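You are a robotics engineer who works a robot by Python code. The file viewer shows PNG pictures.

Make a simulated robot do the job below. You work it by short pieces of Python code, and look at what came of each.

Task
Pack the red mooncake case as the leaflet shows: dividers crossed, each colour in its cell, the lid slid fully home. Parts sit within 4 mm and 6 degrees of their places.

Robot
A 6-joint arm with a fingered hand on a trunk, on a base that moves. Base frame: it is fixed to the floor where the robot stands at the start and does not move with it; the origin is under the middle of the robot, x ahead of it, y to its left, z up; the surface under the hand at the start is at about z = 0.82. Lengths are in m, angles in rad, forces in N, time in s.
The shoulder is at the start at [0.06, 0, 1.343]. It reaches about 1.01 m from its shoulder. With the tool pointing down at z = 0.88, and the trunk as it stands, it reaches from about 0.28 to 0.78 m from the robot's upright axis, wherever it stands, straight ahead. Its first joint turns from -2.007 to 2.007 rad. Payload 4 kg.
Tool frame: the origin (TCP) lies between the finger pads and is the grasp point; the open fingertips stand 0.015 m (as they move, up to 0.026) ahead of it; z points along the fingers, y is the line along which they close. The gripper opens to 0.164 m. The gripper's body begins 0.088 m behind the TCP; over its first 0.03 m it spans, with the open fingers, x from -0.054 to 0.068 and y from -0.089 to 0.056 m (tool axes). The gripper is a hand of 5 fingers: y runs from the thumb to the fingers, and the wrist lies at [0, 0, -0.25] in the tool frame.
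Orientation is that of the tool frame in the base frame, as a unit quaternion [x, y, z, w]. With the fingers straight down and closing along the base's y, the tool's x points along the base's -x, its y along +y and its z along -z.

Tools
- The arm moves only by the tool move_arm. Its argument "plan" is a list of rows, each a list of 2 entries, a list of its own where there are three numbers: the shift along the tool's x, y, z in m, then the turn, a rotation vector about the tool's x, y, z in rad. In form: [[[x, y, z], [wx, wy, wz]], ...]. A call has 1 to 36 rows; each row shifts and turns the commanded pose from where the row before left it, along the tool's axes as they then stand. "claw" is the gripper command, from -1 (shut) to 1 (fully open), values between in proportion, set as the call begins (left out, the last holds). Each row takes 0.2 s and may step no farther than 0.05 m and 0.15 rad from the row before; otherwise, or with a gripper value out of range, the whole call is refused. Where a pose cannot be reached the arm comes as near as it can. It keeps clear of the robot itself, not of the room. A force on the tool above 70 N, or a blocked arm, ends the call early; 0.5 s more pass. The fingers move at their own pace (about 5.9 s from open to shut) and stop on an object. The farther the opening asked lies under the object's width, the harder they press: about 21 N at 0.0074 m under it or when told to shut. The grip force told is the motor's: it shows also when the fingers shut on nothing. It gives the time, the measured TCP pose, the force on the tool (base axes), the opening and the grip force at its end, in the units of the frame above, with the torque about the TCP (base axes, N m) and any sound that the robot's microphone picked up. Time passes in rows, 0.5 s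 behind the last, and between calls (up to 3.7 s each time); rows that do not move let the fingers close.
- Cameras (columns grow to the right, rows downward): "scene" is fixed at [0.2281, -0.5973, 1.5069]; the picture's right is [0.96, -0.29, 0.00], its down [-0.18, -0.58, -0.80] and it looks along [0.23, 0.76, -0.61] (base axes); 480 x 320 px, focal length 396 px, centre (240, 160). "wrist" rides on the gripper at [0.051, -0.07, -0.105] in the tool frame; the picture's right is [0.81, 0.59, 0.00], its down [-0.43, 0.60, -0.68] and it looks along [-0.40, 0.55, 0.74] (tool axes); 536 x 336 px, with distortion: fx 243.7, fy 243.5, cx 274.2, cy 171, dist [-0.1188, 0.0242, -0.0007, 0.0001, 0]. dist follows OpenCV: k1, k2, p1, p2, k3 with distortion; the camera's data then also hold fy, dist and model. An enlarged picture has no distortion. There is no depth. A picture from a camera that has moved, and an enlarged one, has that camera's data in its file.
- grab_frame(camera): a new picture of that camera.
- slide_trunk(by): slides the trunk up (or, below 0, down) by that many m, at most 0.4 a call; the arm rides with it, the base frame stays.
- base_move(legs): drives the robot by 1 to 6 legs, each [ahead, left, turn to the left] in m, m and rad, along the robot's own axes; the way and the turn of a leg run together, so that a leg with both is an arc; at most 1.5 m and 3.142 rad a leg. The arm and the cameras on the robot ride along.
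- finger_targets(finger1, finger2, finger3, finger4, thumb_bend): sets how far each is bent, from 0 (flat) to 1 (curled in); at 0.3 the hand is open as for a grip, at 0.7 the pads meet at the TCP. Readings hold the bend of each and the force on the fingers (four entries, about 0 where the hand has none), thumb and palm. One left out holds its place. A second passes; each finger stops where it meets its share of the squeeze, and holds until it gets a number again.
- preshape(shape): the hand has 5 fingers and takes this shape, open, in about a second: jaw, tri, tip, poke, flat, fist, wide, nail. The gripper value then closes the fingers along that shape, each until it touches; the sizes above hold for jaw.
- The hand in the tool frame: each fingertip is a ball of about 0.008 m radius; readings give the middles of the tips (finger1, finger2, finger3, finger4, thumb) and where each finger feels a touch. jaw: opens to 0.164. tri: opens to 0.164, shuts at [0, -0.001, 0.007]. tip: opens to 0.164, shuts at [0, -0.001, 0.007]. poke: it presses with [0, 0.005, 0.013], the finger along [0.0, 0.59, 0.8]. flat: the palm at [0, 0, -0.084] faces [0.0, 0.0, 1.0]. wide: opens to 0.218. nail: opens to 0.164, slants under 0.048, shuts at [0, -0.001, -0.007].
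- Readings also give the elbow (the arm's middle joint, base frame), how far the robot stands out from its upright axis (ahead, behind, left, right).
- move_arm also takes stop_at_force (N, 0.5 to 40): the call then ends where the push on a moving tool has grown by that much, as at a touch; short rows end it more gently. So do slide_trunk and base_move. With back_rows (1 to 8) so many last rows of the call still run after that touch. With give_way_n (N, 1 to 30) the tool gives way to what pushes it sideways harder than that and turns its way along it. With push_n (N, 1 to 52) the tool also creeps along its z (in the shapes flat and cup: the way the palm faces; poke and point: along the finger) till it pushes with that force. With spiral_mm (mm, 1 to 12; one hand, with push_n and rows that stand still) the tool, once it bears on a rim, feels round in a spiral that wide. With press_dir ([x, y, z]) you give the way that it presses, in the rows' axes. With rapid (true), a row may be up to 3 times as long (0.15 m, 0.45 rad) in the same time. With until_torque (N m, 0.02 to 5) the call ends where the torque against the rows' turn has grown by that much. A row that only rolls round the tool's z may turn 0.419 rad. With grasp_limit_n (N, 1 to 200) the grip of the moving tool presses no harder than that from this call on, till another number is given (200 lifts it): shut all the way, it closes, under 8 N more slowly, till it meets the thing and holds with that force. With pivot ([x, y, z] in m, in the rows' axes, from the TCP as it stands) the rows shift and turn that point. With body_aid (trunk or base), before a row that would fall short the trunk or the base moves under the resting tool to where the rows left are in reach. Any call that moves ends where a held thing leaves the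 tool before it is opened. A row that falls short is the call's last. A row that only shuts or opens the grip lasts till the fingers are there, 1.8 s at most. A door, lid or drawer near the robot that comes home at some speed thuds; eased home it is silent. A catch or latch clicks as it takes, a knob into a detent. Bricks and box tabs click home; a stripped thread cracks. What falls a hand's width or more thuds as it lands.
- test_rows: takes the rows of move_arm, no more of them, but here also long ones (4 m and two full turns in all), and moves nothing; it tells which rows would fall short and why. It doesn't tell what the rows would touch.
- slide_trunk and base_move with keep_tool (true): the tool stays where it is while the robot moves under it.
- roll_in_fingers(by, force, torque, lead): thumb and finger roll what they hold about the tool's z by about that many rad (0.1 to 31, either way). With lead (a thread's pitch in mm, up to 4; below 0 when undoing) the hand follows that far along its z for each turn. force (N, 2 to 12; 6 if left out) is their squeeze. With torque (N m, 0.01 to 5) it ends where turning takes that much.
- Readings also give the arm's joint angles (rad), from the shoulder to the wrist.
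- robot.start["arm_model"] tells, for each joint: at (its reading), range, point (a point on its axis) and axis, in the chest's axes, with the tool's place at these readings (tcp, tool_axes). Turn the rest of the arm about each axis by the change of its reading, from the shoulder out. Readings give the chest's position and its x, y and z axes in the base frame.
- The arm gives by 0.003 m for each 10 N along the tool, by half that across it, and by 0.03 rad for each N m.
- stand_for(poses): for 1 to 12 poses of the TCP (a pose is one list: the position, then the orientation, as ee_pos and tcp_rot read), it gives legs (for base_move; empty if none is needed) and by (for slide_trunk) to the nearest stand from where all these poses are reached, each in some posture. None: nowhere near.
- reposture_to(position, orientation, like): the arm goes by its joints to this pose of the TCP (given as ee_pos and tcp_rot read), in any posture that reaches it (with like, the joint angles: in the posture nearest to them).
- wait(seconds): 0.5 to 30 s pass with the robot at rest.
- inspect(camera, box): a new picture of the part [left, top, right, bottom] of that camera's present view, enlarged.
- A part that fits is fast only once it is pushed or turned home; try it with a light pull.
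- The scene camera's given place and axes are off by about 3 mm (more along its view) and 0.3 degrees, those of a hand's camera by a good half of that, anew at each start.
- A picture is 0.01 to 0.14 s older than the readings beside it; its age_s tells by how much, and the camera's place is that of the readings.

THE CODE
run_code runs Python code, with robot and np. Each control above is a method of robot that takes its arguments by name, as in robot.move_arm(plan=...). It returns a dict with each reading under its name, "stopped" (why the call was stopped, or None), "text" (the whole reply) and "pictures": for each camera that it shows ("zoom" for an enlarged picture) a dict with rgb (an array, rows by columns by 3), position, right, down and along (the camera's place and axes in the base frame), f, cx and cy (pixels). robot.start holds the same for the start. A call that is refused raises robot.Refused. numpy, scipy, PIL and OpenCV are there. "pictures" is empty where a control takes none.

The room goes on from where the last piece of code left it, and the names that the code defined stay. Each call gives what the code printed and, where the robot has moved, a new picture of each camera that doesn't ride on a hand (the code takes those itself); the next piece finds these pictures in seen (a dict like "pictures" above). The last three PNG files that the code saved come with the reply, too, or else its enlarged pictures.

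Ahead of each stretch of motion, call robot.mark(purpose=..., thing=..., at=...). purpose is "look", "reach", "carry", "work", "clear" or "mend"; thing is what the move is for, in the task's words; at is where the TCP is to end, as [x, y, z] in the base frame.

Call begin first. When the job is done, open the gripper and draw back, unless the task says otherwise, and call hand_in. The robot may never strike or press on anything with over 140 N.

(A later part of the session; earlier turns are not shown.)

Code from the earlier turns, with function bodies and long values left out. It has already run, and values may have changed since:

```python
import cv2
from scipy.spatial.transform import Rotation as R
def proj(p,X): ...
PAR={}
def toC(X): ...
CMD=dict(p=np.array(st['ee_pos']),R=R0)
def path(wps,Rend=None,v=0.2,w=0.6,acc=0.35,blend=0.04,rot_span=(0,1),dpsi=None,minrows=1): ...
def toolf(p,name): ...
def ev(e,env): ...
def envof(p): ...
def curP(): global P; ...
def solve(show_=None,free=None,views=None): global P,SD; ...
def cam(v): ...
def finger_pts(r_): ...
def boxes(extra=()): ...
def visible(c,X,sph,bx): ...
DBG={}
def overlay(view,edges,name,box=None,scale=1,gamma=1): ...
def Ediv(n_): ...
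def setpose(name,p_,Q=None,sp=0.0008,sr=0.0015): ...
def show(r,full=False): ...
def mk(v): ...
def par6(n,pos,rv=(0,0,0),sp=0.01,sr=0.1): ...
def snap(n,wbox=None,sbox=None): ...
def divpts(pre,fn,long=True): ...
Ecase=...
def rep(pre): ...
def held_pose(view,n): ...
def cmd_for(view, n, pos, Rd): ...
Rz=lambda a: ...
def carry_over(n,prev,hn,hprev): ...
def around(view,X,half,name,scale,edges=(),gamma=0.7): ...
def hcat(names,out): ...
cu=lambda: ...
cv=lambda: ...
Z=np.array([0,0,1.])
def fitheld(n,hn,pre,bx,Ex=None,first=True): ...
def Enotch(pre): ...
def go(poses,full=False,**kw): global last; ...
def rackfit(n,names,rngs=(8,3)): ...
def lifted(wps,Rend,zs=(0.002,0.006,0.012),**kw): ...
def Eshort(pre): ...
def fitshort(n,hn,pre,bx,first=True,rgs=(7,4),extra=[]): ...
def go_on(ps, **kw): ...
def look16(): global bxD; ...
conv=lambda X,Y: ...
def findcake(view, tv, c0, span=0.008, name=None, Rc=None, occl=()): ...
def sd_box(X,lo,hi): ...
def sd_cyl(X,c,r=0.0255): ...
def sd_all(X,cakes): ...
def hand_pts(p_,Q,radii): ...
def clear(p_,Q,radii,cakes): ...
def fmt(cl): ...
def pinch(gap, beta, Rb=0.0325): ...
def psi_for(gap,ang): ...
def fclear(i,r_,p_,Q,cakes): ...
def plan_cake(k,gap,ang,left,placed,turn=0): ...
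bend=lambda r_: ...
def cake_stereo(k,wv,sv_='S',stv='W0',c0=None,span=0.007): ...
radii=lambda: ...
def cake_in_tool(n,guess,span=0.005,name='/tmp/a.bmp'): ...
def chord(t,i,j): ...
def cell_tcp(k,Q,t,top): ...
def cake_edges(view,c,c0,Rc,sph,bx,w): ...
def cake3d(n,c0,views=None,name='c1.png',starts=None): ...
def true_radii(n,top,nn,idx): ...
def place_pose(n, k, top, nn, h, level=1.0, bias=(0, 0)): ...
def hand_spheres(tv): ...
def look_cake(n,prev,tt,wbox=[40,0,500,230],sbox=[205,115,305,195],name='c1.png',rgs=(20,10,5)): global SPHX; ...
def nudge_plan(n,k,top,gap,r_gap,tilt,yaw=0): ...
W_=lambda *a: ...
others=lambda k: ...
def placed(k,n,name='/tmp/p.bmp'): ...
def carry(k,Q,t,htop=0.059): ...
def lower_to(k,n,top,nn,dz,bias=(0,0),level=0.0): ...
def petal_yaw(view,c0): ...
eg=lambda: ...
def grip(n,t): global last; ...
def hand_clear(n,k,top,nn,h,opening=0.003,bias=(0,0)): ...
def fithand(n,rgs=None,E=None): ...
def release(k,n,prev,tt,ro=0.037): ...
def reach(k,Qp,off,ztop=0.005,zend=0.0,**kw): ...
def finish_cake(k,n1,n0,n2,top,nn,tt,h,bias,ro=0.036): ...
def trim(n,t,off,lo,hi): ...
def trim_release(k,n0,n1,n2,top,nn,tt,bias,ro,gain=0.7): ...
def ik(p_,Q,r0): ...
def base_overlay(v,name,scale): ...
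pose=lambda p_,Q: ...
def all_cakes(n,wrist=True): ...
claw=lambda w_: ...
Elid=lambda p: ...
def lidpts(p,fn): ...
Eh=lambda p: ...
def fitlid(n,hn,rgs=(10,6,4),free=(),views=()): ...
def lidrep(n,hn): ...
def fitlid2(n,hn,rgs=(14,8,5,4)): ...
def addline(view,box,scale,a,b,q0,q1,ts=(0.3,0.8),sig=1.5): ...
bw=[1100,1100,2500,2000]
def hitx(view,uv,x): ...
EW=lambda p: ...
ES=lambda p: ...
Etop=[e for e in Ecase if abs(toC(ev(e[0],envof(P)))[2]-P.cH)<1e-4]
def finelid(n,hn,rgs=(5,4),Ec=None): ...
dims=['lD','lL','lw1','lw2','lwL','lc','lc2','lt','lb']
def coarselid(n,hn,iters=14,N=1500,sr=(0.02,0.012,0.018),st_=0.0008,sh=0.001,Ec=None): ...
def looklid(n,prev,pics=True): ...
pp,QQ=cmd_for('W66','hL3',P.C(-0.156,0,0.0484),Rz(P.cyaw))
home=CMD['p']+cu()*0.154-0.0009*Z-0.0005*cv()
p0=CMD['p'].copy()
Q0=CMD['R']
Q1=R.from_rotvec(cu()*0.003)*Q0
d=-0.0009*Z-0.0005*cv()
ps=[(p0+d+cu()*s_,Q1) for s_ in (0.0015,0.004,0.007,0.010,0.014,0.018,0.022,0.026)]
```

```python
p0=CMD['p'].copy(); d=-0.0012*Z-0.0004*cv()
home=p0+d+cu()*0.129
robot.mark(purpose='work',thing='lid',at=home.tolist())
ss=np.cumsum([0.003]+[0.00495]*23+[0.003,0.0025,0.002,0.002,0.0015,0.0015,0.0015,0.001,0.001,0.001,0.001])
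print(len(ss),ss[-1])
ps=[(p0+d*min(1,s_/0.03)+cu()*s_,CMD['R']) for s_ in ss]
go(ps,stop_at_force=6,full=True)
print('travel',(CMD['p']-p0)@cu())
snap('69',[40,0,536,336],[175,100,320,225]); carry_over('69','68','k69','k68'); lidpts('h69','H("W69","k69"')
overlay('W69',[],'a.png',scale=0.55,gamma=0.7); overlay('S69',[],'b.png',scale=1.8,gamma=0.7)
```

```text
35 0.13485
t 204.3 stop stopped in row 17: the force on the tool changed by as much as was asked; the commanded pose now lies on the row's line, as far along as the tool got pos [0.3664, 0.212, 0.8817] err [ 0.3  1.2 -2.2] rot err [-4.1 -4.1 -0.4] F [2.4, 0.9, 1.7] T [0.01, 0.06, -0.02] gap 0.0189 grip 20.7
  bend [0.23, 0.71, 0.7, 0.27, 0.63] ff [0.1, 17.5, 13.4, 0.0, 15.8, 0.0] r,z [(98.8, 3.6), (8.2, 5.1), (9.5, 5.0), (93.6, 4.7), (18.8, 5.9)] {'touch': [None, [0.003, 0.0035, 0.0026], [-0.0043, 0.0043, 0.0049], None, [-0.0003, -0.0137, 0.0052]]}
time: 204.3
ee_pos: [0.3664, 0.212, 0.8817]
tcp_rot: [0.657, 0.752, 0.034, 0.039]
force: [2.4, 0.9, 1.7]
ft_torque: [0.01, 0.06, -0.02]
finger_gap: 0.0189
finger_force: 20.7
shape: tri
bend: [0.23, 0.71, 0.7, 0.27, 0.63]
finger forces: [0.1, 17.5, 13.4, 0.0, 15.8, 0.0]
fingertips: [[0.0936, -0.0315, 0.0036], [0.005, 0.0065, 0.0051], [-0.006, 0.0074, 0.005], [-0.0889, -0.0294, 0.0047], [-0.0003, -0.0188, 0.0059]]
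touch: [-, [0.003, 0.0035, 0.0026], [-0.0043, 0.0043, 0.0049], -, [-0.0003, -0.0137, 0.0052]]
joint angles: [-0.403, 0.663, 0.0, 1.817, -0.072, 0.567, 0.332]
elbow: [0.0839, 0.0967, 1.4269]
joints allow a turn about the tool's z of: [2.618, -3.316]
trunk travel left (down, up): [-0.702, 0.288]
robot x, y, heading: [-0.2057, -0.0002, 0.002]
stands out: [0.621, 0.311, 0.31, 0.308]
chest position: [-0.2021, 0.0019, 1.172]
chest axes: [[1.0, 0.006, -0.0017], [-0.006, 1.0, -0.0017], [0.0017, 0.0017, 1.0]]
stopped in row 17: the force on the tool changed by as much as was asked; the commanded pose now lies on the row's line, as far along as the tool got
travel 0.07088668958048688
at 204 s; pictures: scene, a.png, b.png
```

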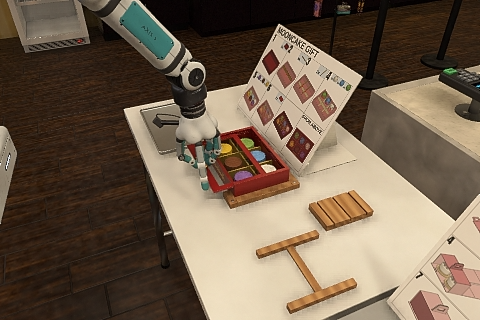

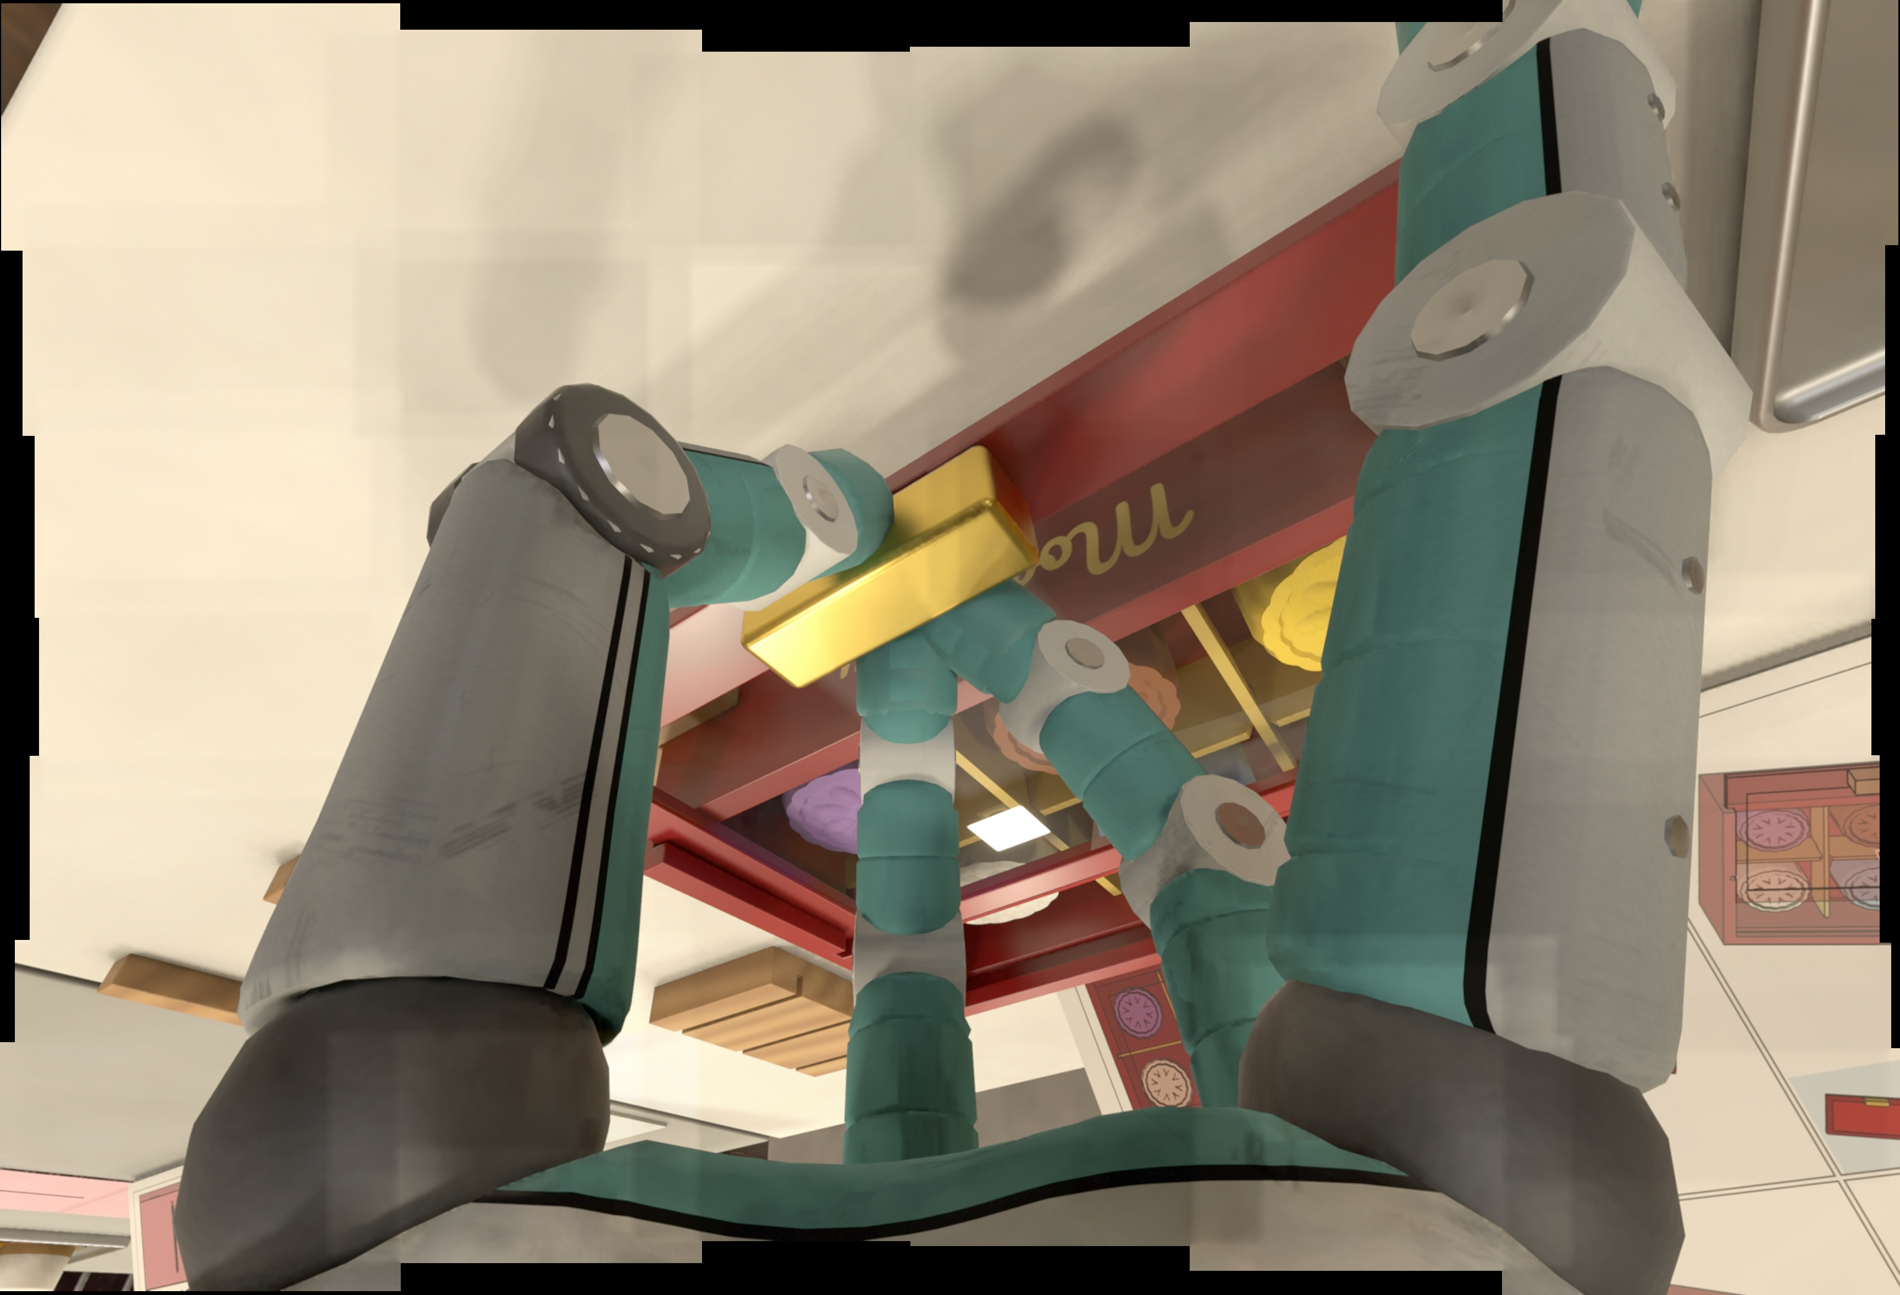

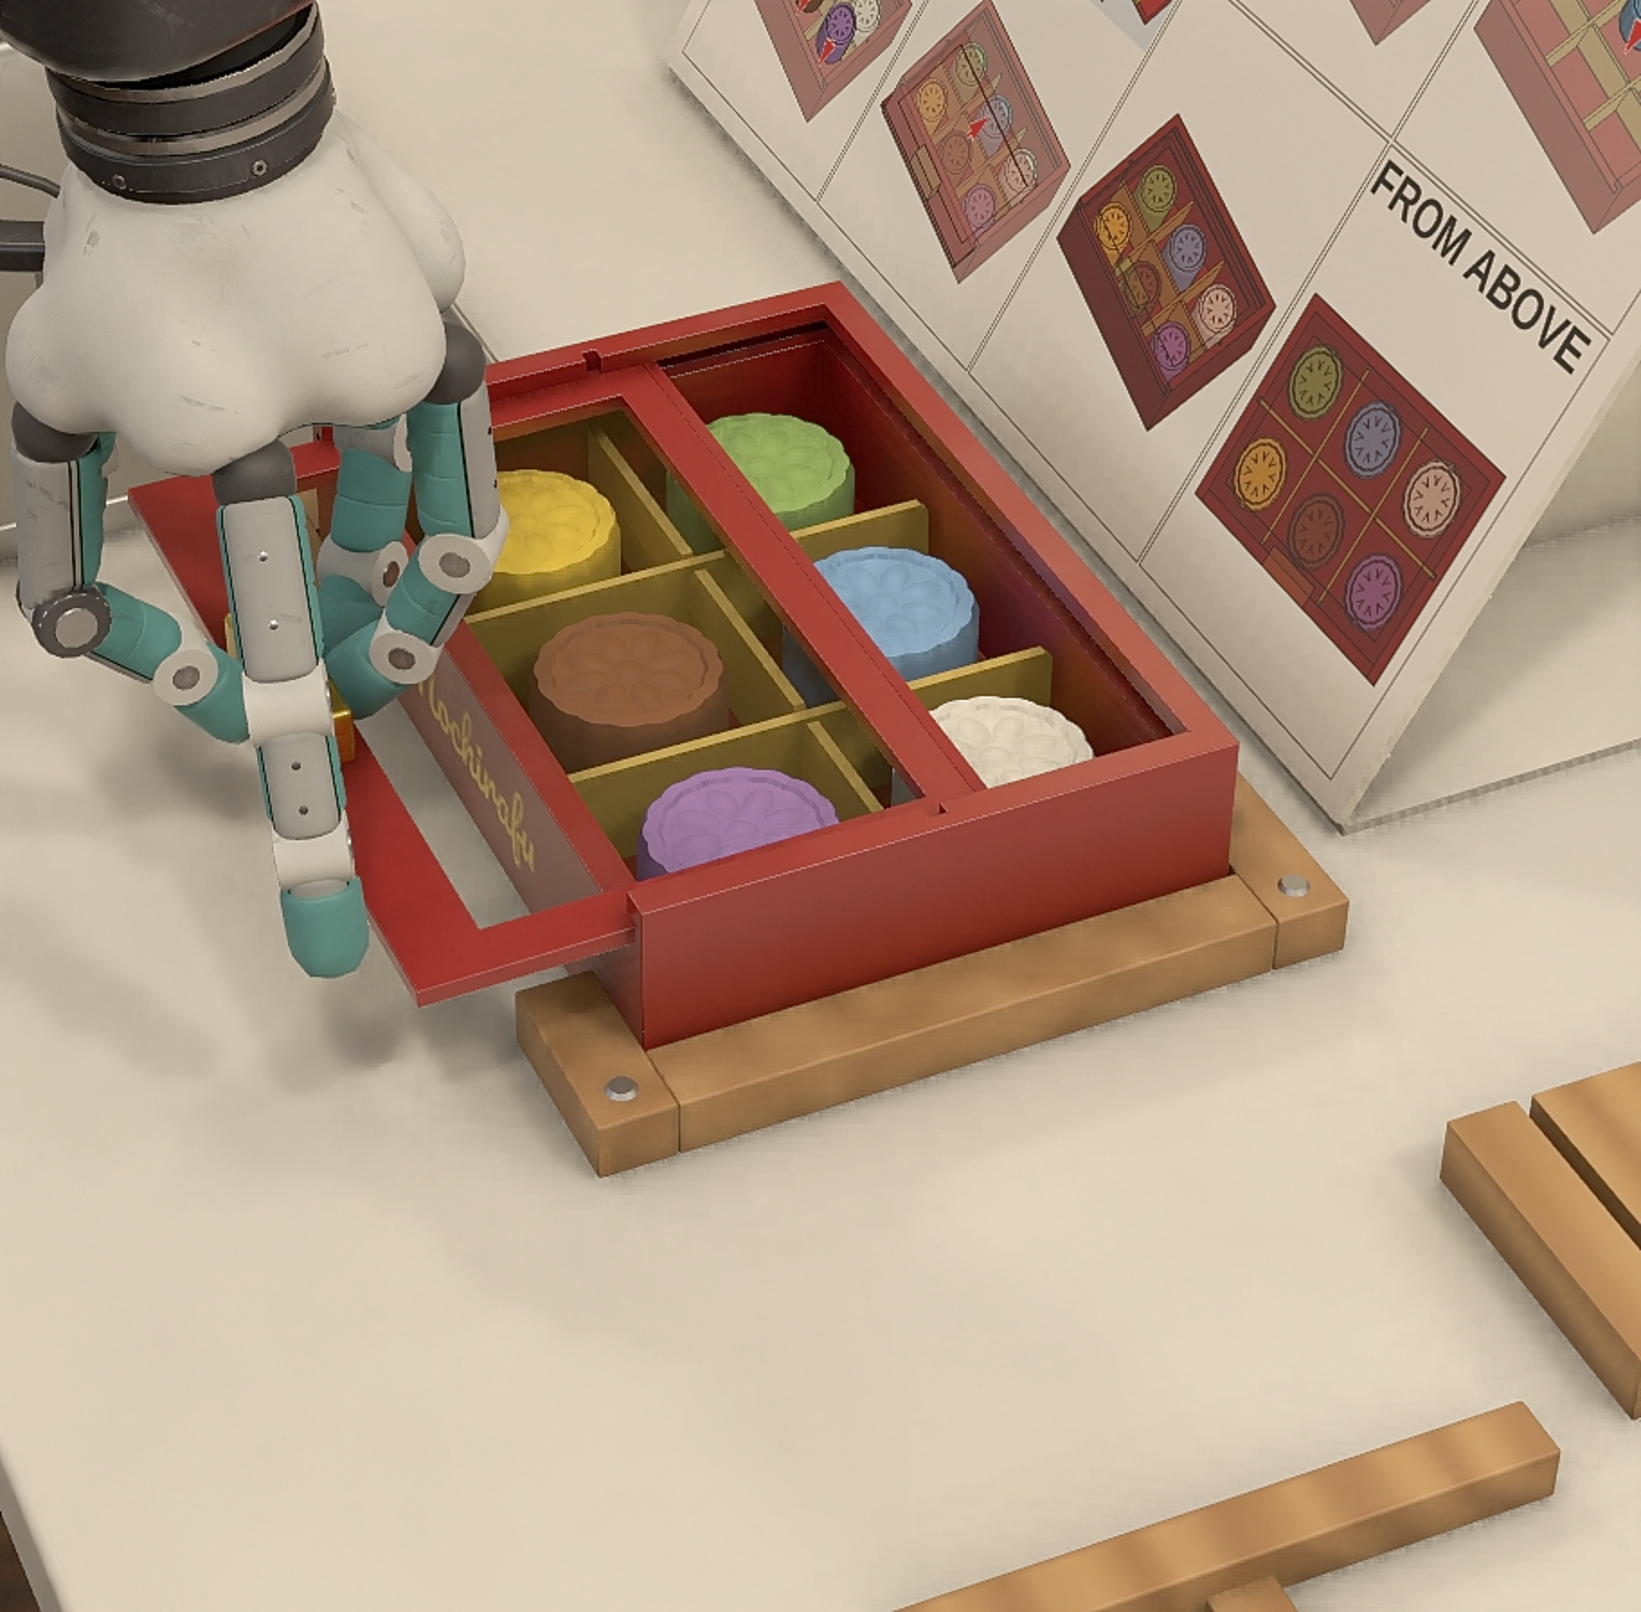

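```python
coarselid('69','k69'); finelid('69','k69')
overlay('S69',ES('h69')+Ecase,'a.png',box=[50,130,780,680],scale=2.6,gamma=0.7)
overlay('W69',EW('h69')+Ecase,'b.png',box=[1100,500,2600,2000],scale=1.1,gamma=0.7)
DBG['S69']=[]
overlay('S69',[],'c.png',box=[300,470,400,600],scale=10,gamma=0.6)
```

```text
coarse [-12.1  -0.2   2.7  -0.2  -0.1   0.    3.1  -0.2  -0.7]
W69_x=0.8(0.3) W69_y=1.1(0.5) W69_z=-1.9(0.4) W69_rx=0.4(1.3) W69_ry=-0.2(1.3) W69_rz=0.2(1.2) k69_x=-2.5(0.4) k69_y=57.1(0.3) k69_z=17.4(0.4) k69_rx=86.7(2.4) k69_ry=11.5(2.0) k69_rz=14.0(1.5)
rms  0.55 34 [] []
lid rot in case frame (mrad) [ -0.8 -16.   -0.9]
nL [ 17.9 102.6  48.8] nR [  17.7 -104.1   48.9] BL [ 13.7 105.4  49.4] BR [  13.5 -106.8   49.6] BLb [ 13.8 105.3  44.9] BRb [  13.6 -106.8   45.1] FL [-129.9  105.5   47.1] FR [-130.1 -106.6   47.3]
at 204 s; pictures: a.png, b.png, c.png
```

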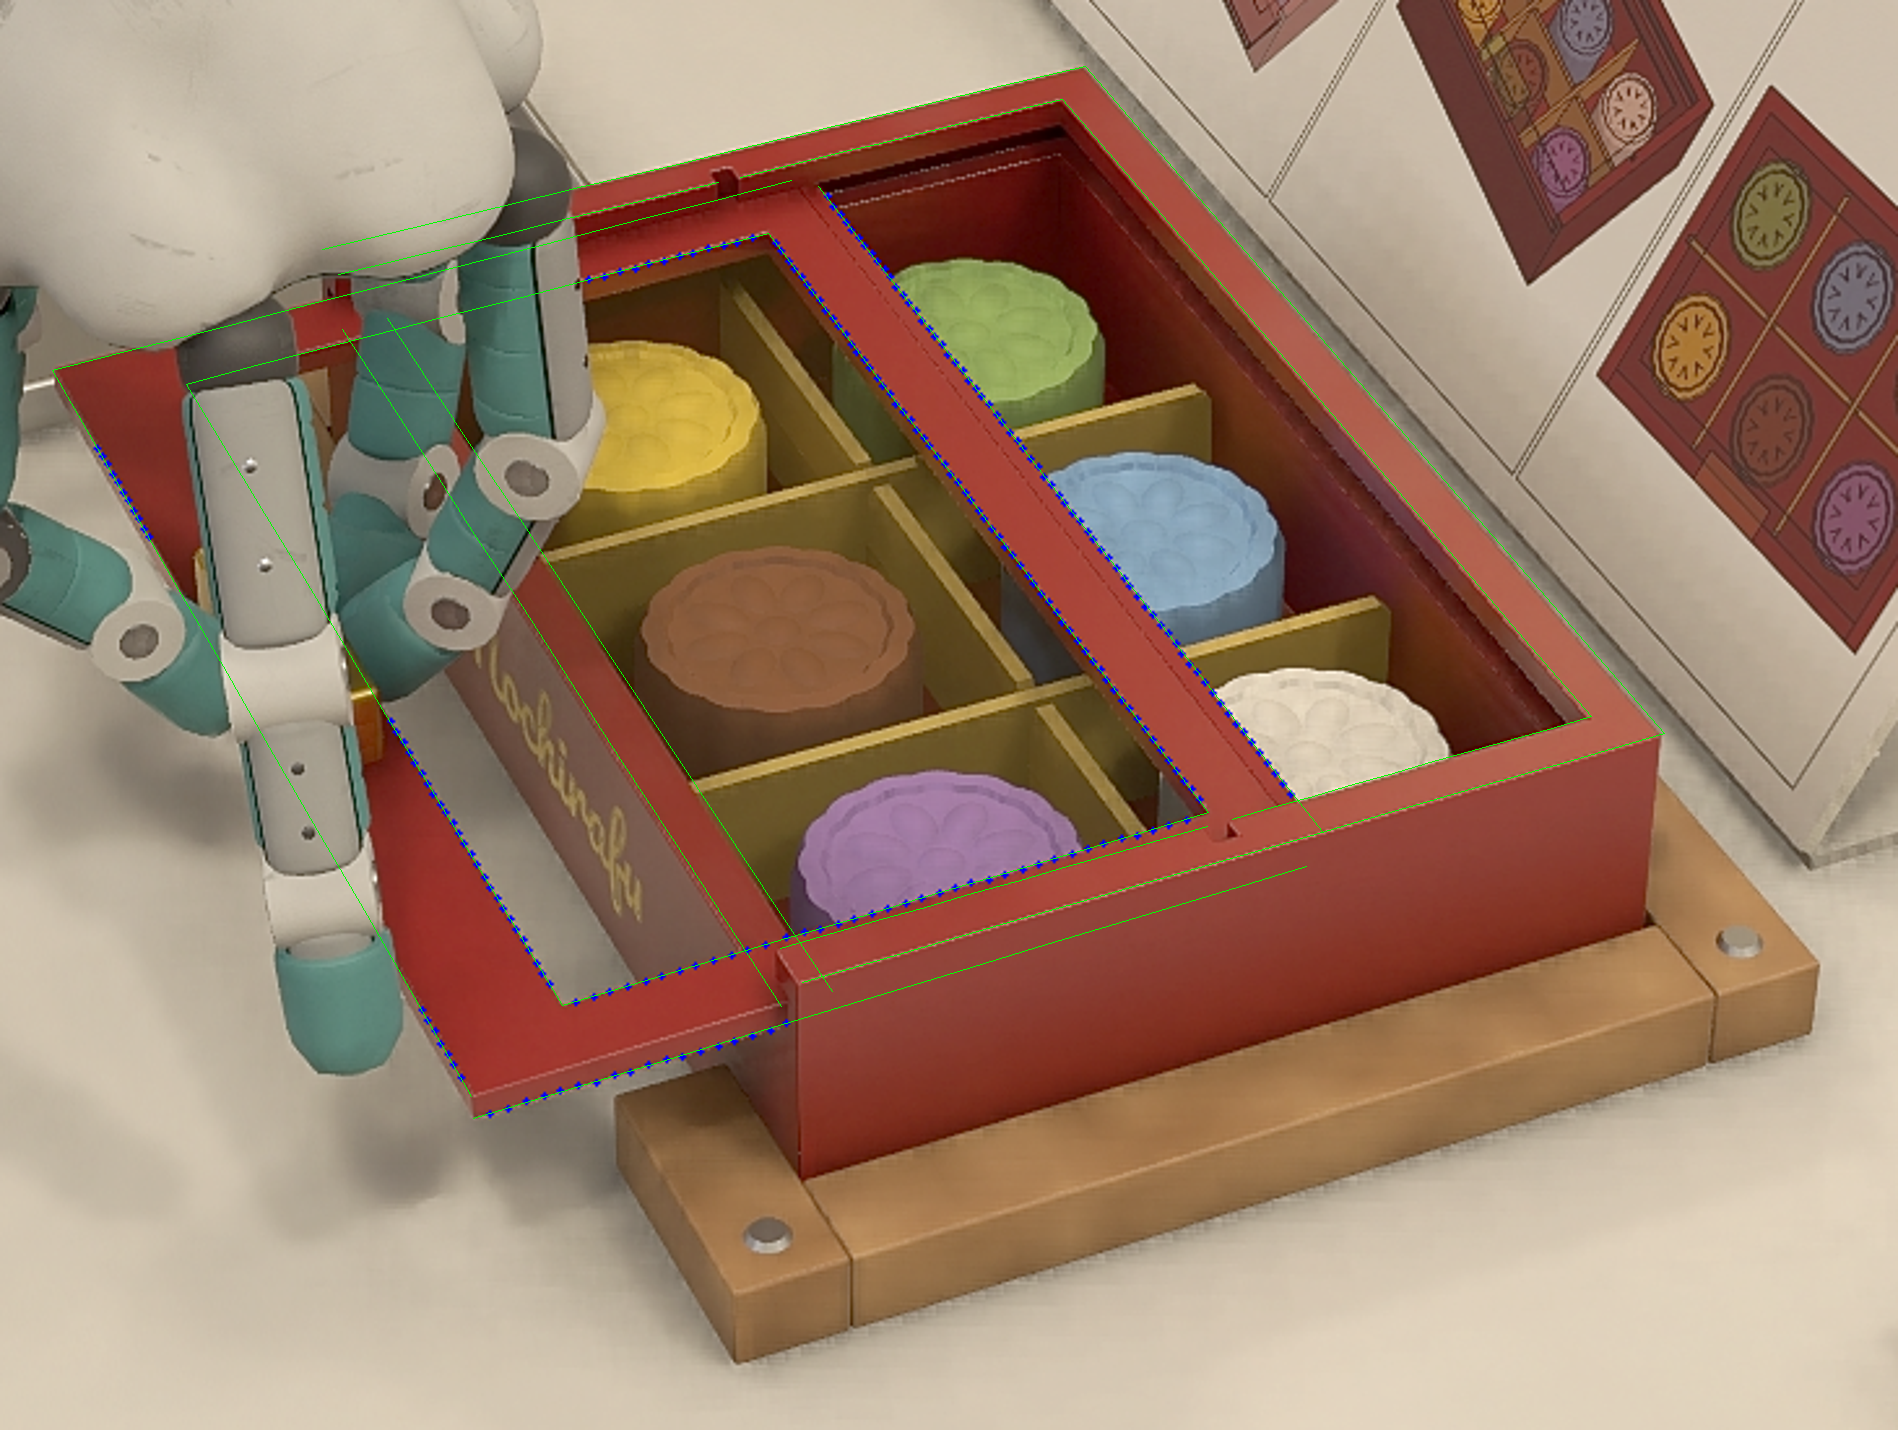

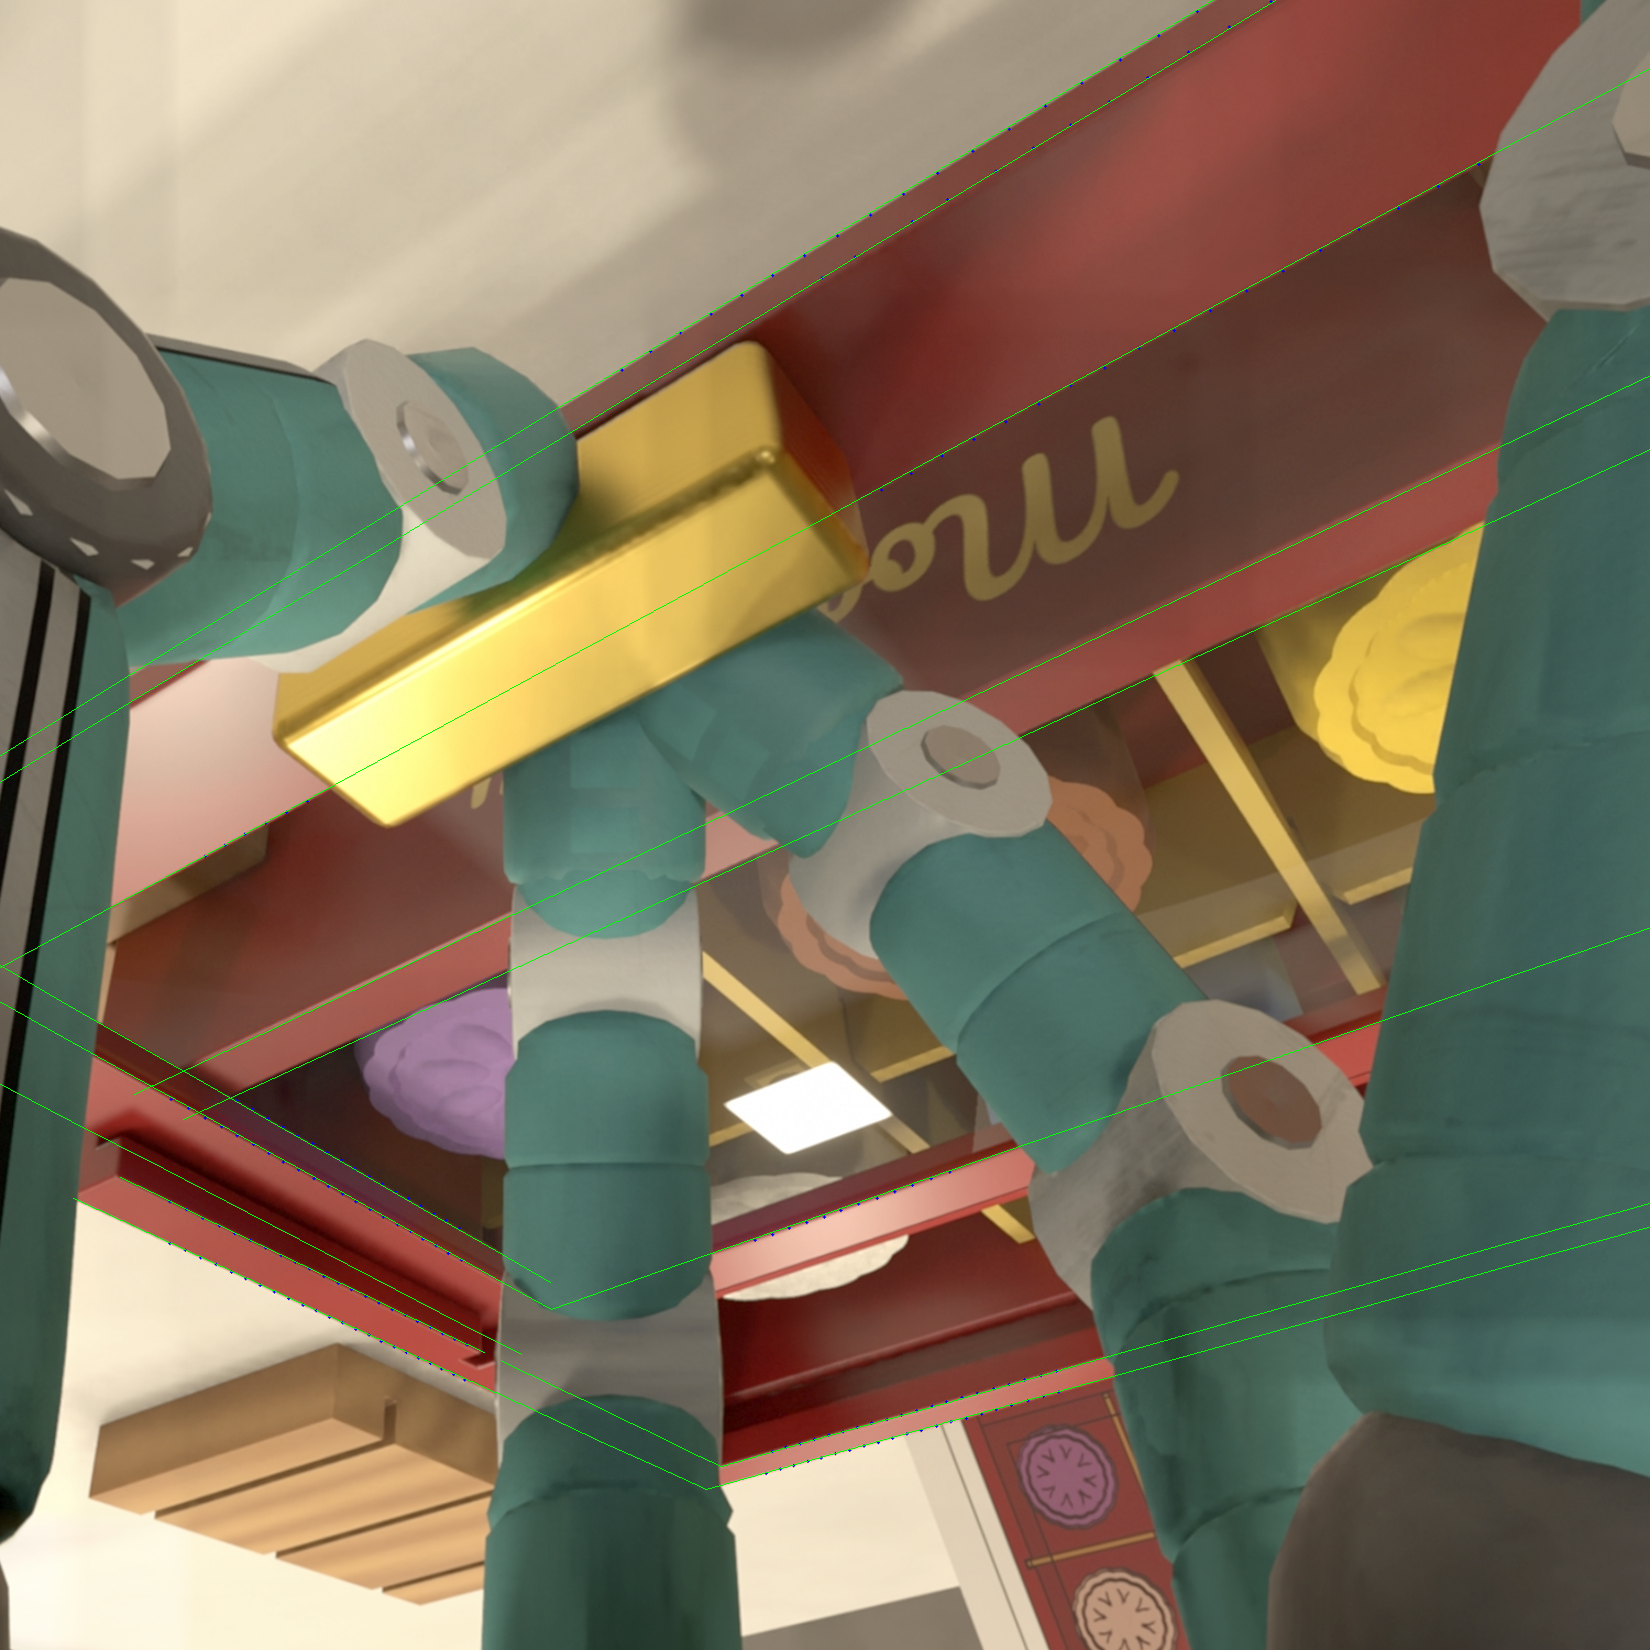

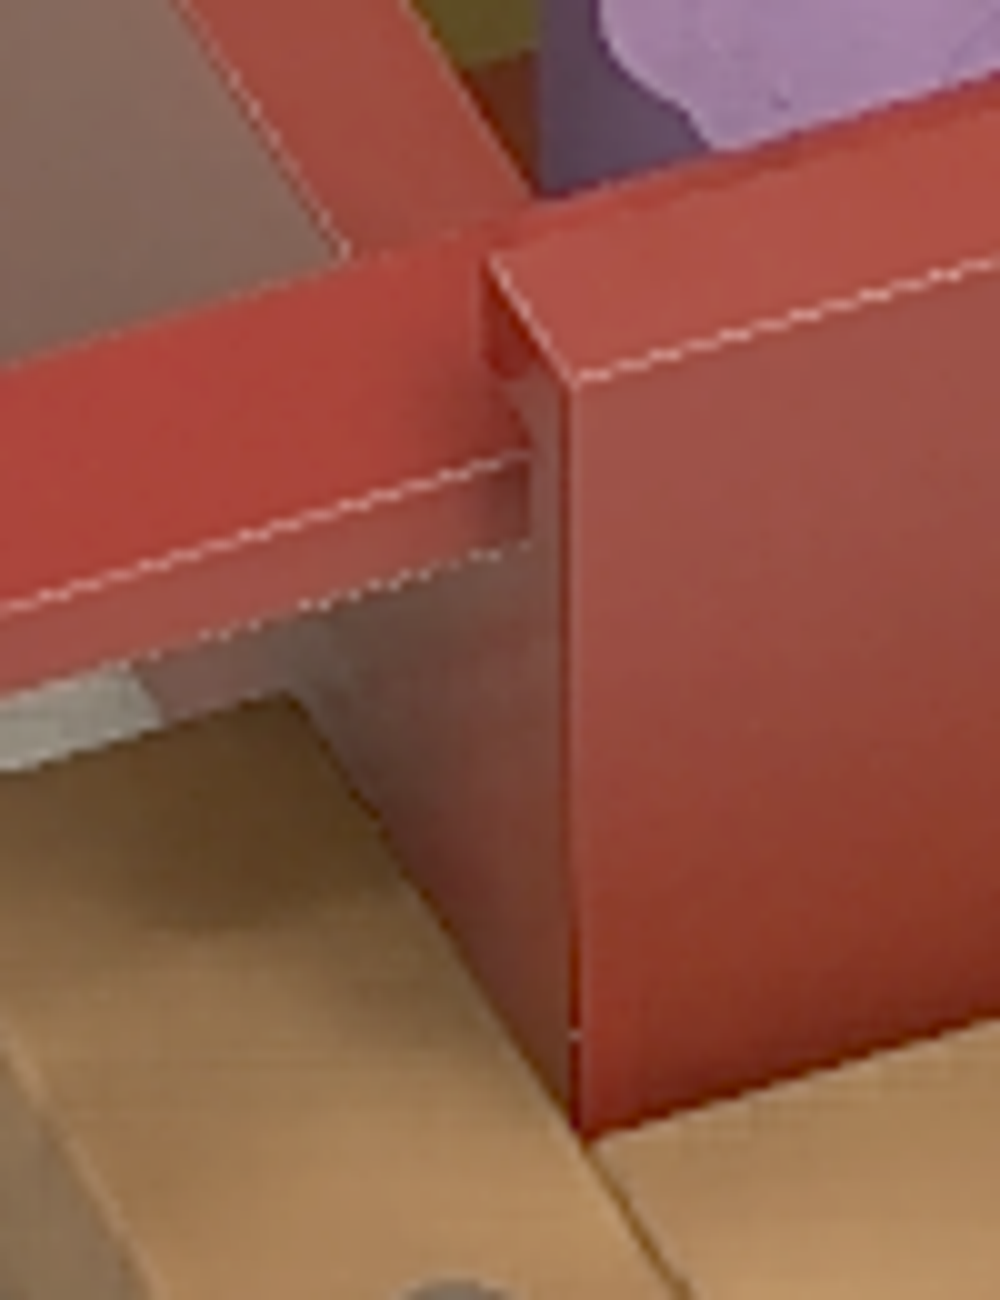

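```python
p0=CMD['p'].copy(); d=0.0016*Z+0.0003*cv()
home=p0+d+cu()*0.058
robot.mark(purpose='work',thing='lid',at=home.tolist())
ss=np.cumsum([0.0015,0.003]+[0.0048]*8+[0.004,0.003,0.0025,0.002,0.0015,0.0015,0.0015,0.001,0.001,0.001,0.001,0.001,0.001])
print(len(ss),ss[-1])
ps=[(p0+d*min(1,s_/0.002)+cu()*s_,CMD['R']) for s_ in ss]
go(ps,stop_at_force=10,full=True)
print('travel',(CMD['p']-p0)@cu())
snap('70',[40,0,536,336],[175,100,320,225]); carry_over('70','68','k70','k68'); lidpts('h70','H("W70","k70"')
overlay('W70',[],'a.png',scale=0.55,gamma=0.7); overlay('S70',[],'b.png',box=[130,130,780,680],scale=2.8,gamma=0.7)
overlay('S70',[],'c.png',box=[300,470,400,600],scale=10,gamma=0.6)
```

```text
23 0.06490000000000001
t 208.5 stop stopped in row 19: the force on the tool changed by as much as was asked; the commanded pose now lies on the row's line, as far along as the tool got pos [0.4225, 0.2165, 0.8835] err [-0.6 -1.6 -2. ] rot err [-4.7  1.5  2.5] F [-2.7, -1.3, 1.3] T [-0.05, 0.12, 0.03] gap 0.0189 grip 20.9
  bend [0.23, 0.71, 0.7, 0.27, 0.63] ff [0.0, 15.3, 0.1, 0.0, 17.7, 0.0] r,z [(98.8, 3.6), (7.2, 5.1), (9.5, 5.0), (93.6, 4.7), (20.1, 4.4)] {'touch': [None, [0.0033, 0.0041, 0.0037], None, None, [-0.0004, -0.0144, 0.0058]]}
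time: 208.5
ee_pos: [0.4225, 0.2165, 0.8835]
tcp_rot: [0.656, 0.753, 0.032, 0.037]
force: [-2.7, -1.3, 1.3]
ft_torque: [-0.05, 0.12, 0.03]
finger_gap: 0.0189
finger_force: 20.9
shape: tri
bend: [0.23, 0.71, 0.7, 0.27, 0.63]
finger forces: [0.0, 15.3, 0.1, 0.0, 17.7, 0.0]
fingertips: [[0.0936, -0.0315, 0.0036], [0.0044, 0.0057, 0.0051], [-0.006, 0.0074, 0.005], [-0.0889, -0.0294, 0.0047], [0.0004, -0.0201, 0.0044]]
touch: [-, [0.0033, 0.0041, 0.0037], -, -, [-0.0004, -0.0144, 0.0058]]
joint angles: [-0.375, 0.775, 0.0, 1.604, -0.056, 0.67, 0.29]
elbow: [0.1122, 0.1025, 1.3996]
joints allow a turn about the tool's z of: [2.618, -3.316]
trunk travel left (down, up): [-0.702, 0.288]
robot x, y, heading: [-0.2056, -0.0002, 0.002]
stands out: [0.677, 0.311, 0.317, 0.308]
chest position: [-0.2023, 0.0018, 1.172]
chest axes: [[1.0, 0.006, -0.0015], [-0.006, 1.0, -0.0016], [0.0014, 0.0016, 1.0]]
stopped in row 19: the force on the tool changed by as much as was asked; the commanded pose now lies on the row's line, as far along as the tool got
travel 0.05740000000000001
at 209 s; pictures: scene, a.png, b.png, c.png
```

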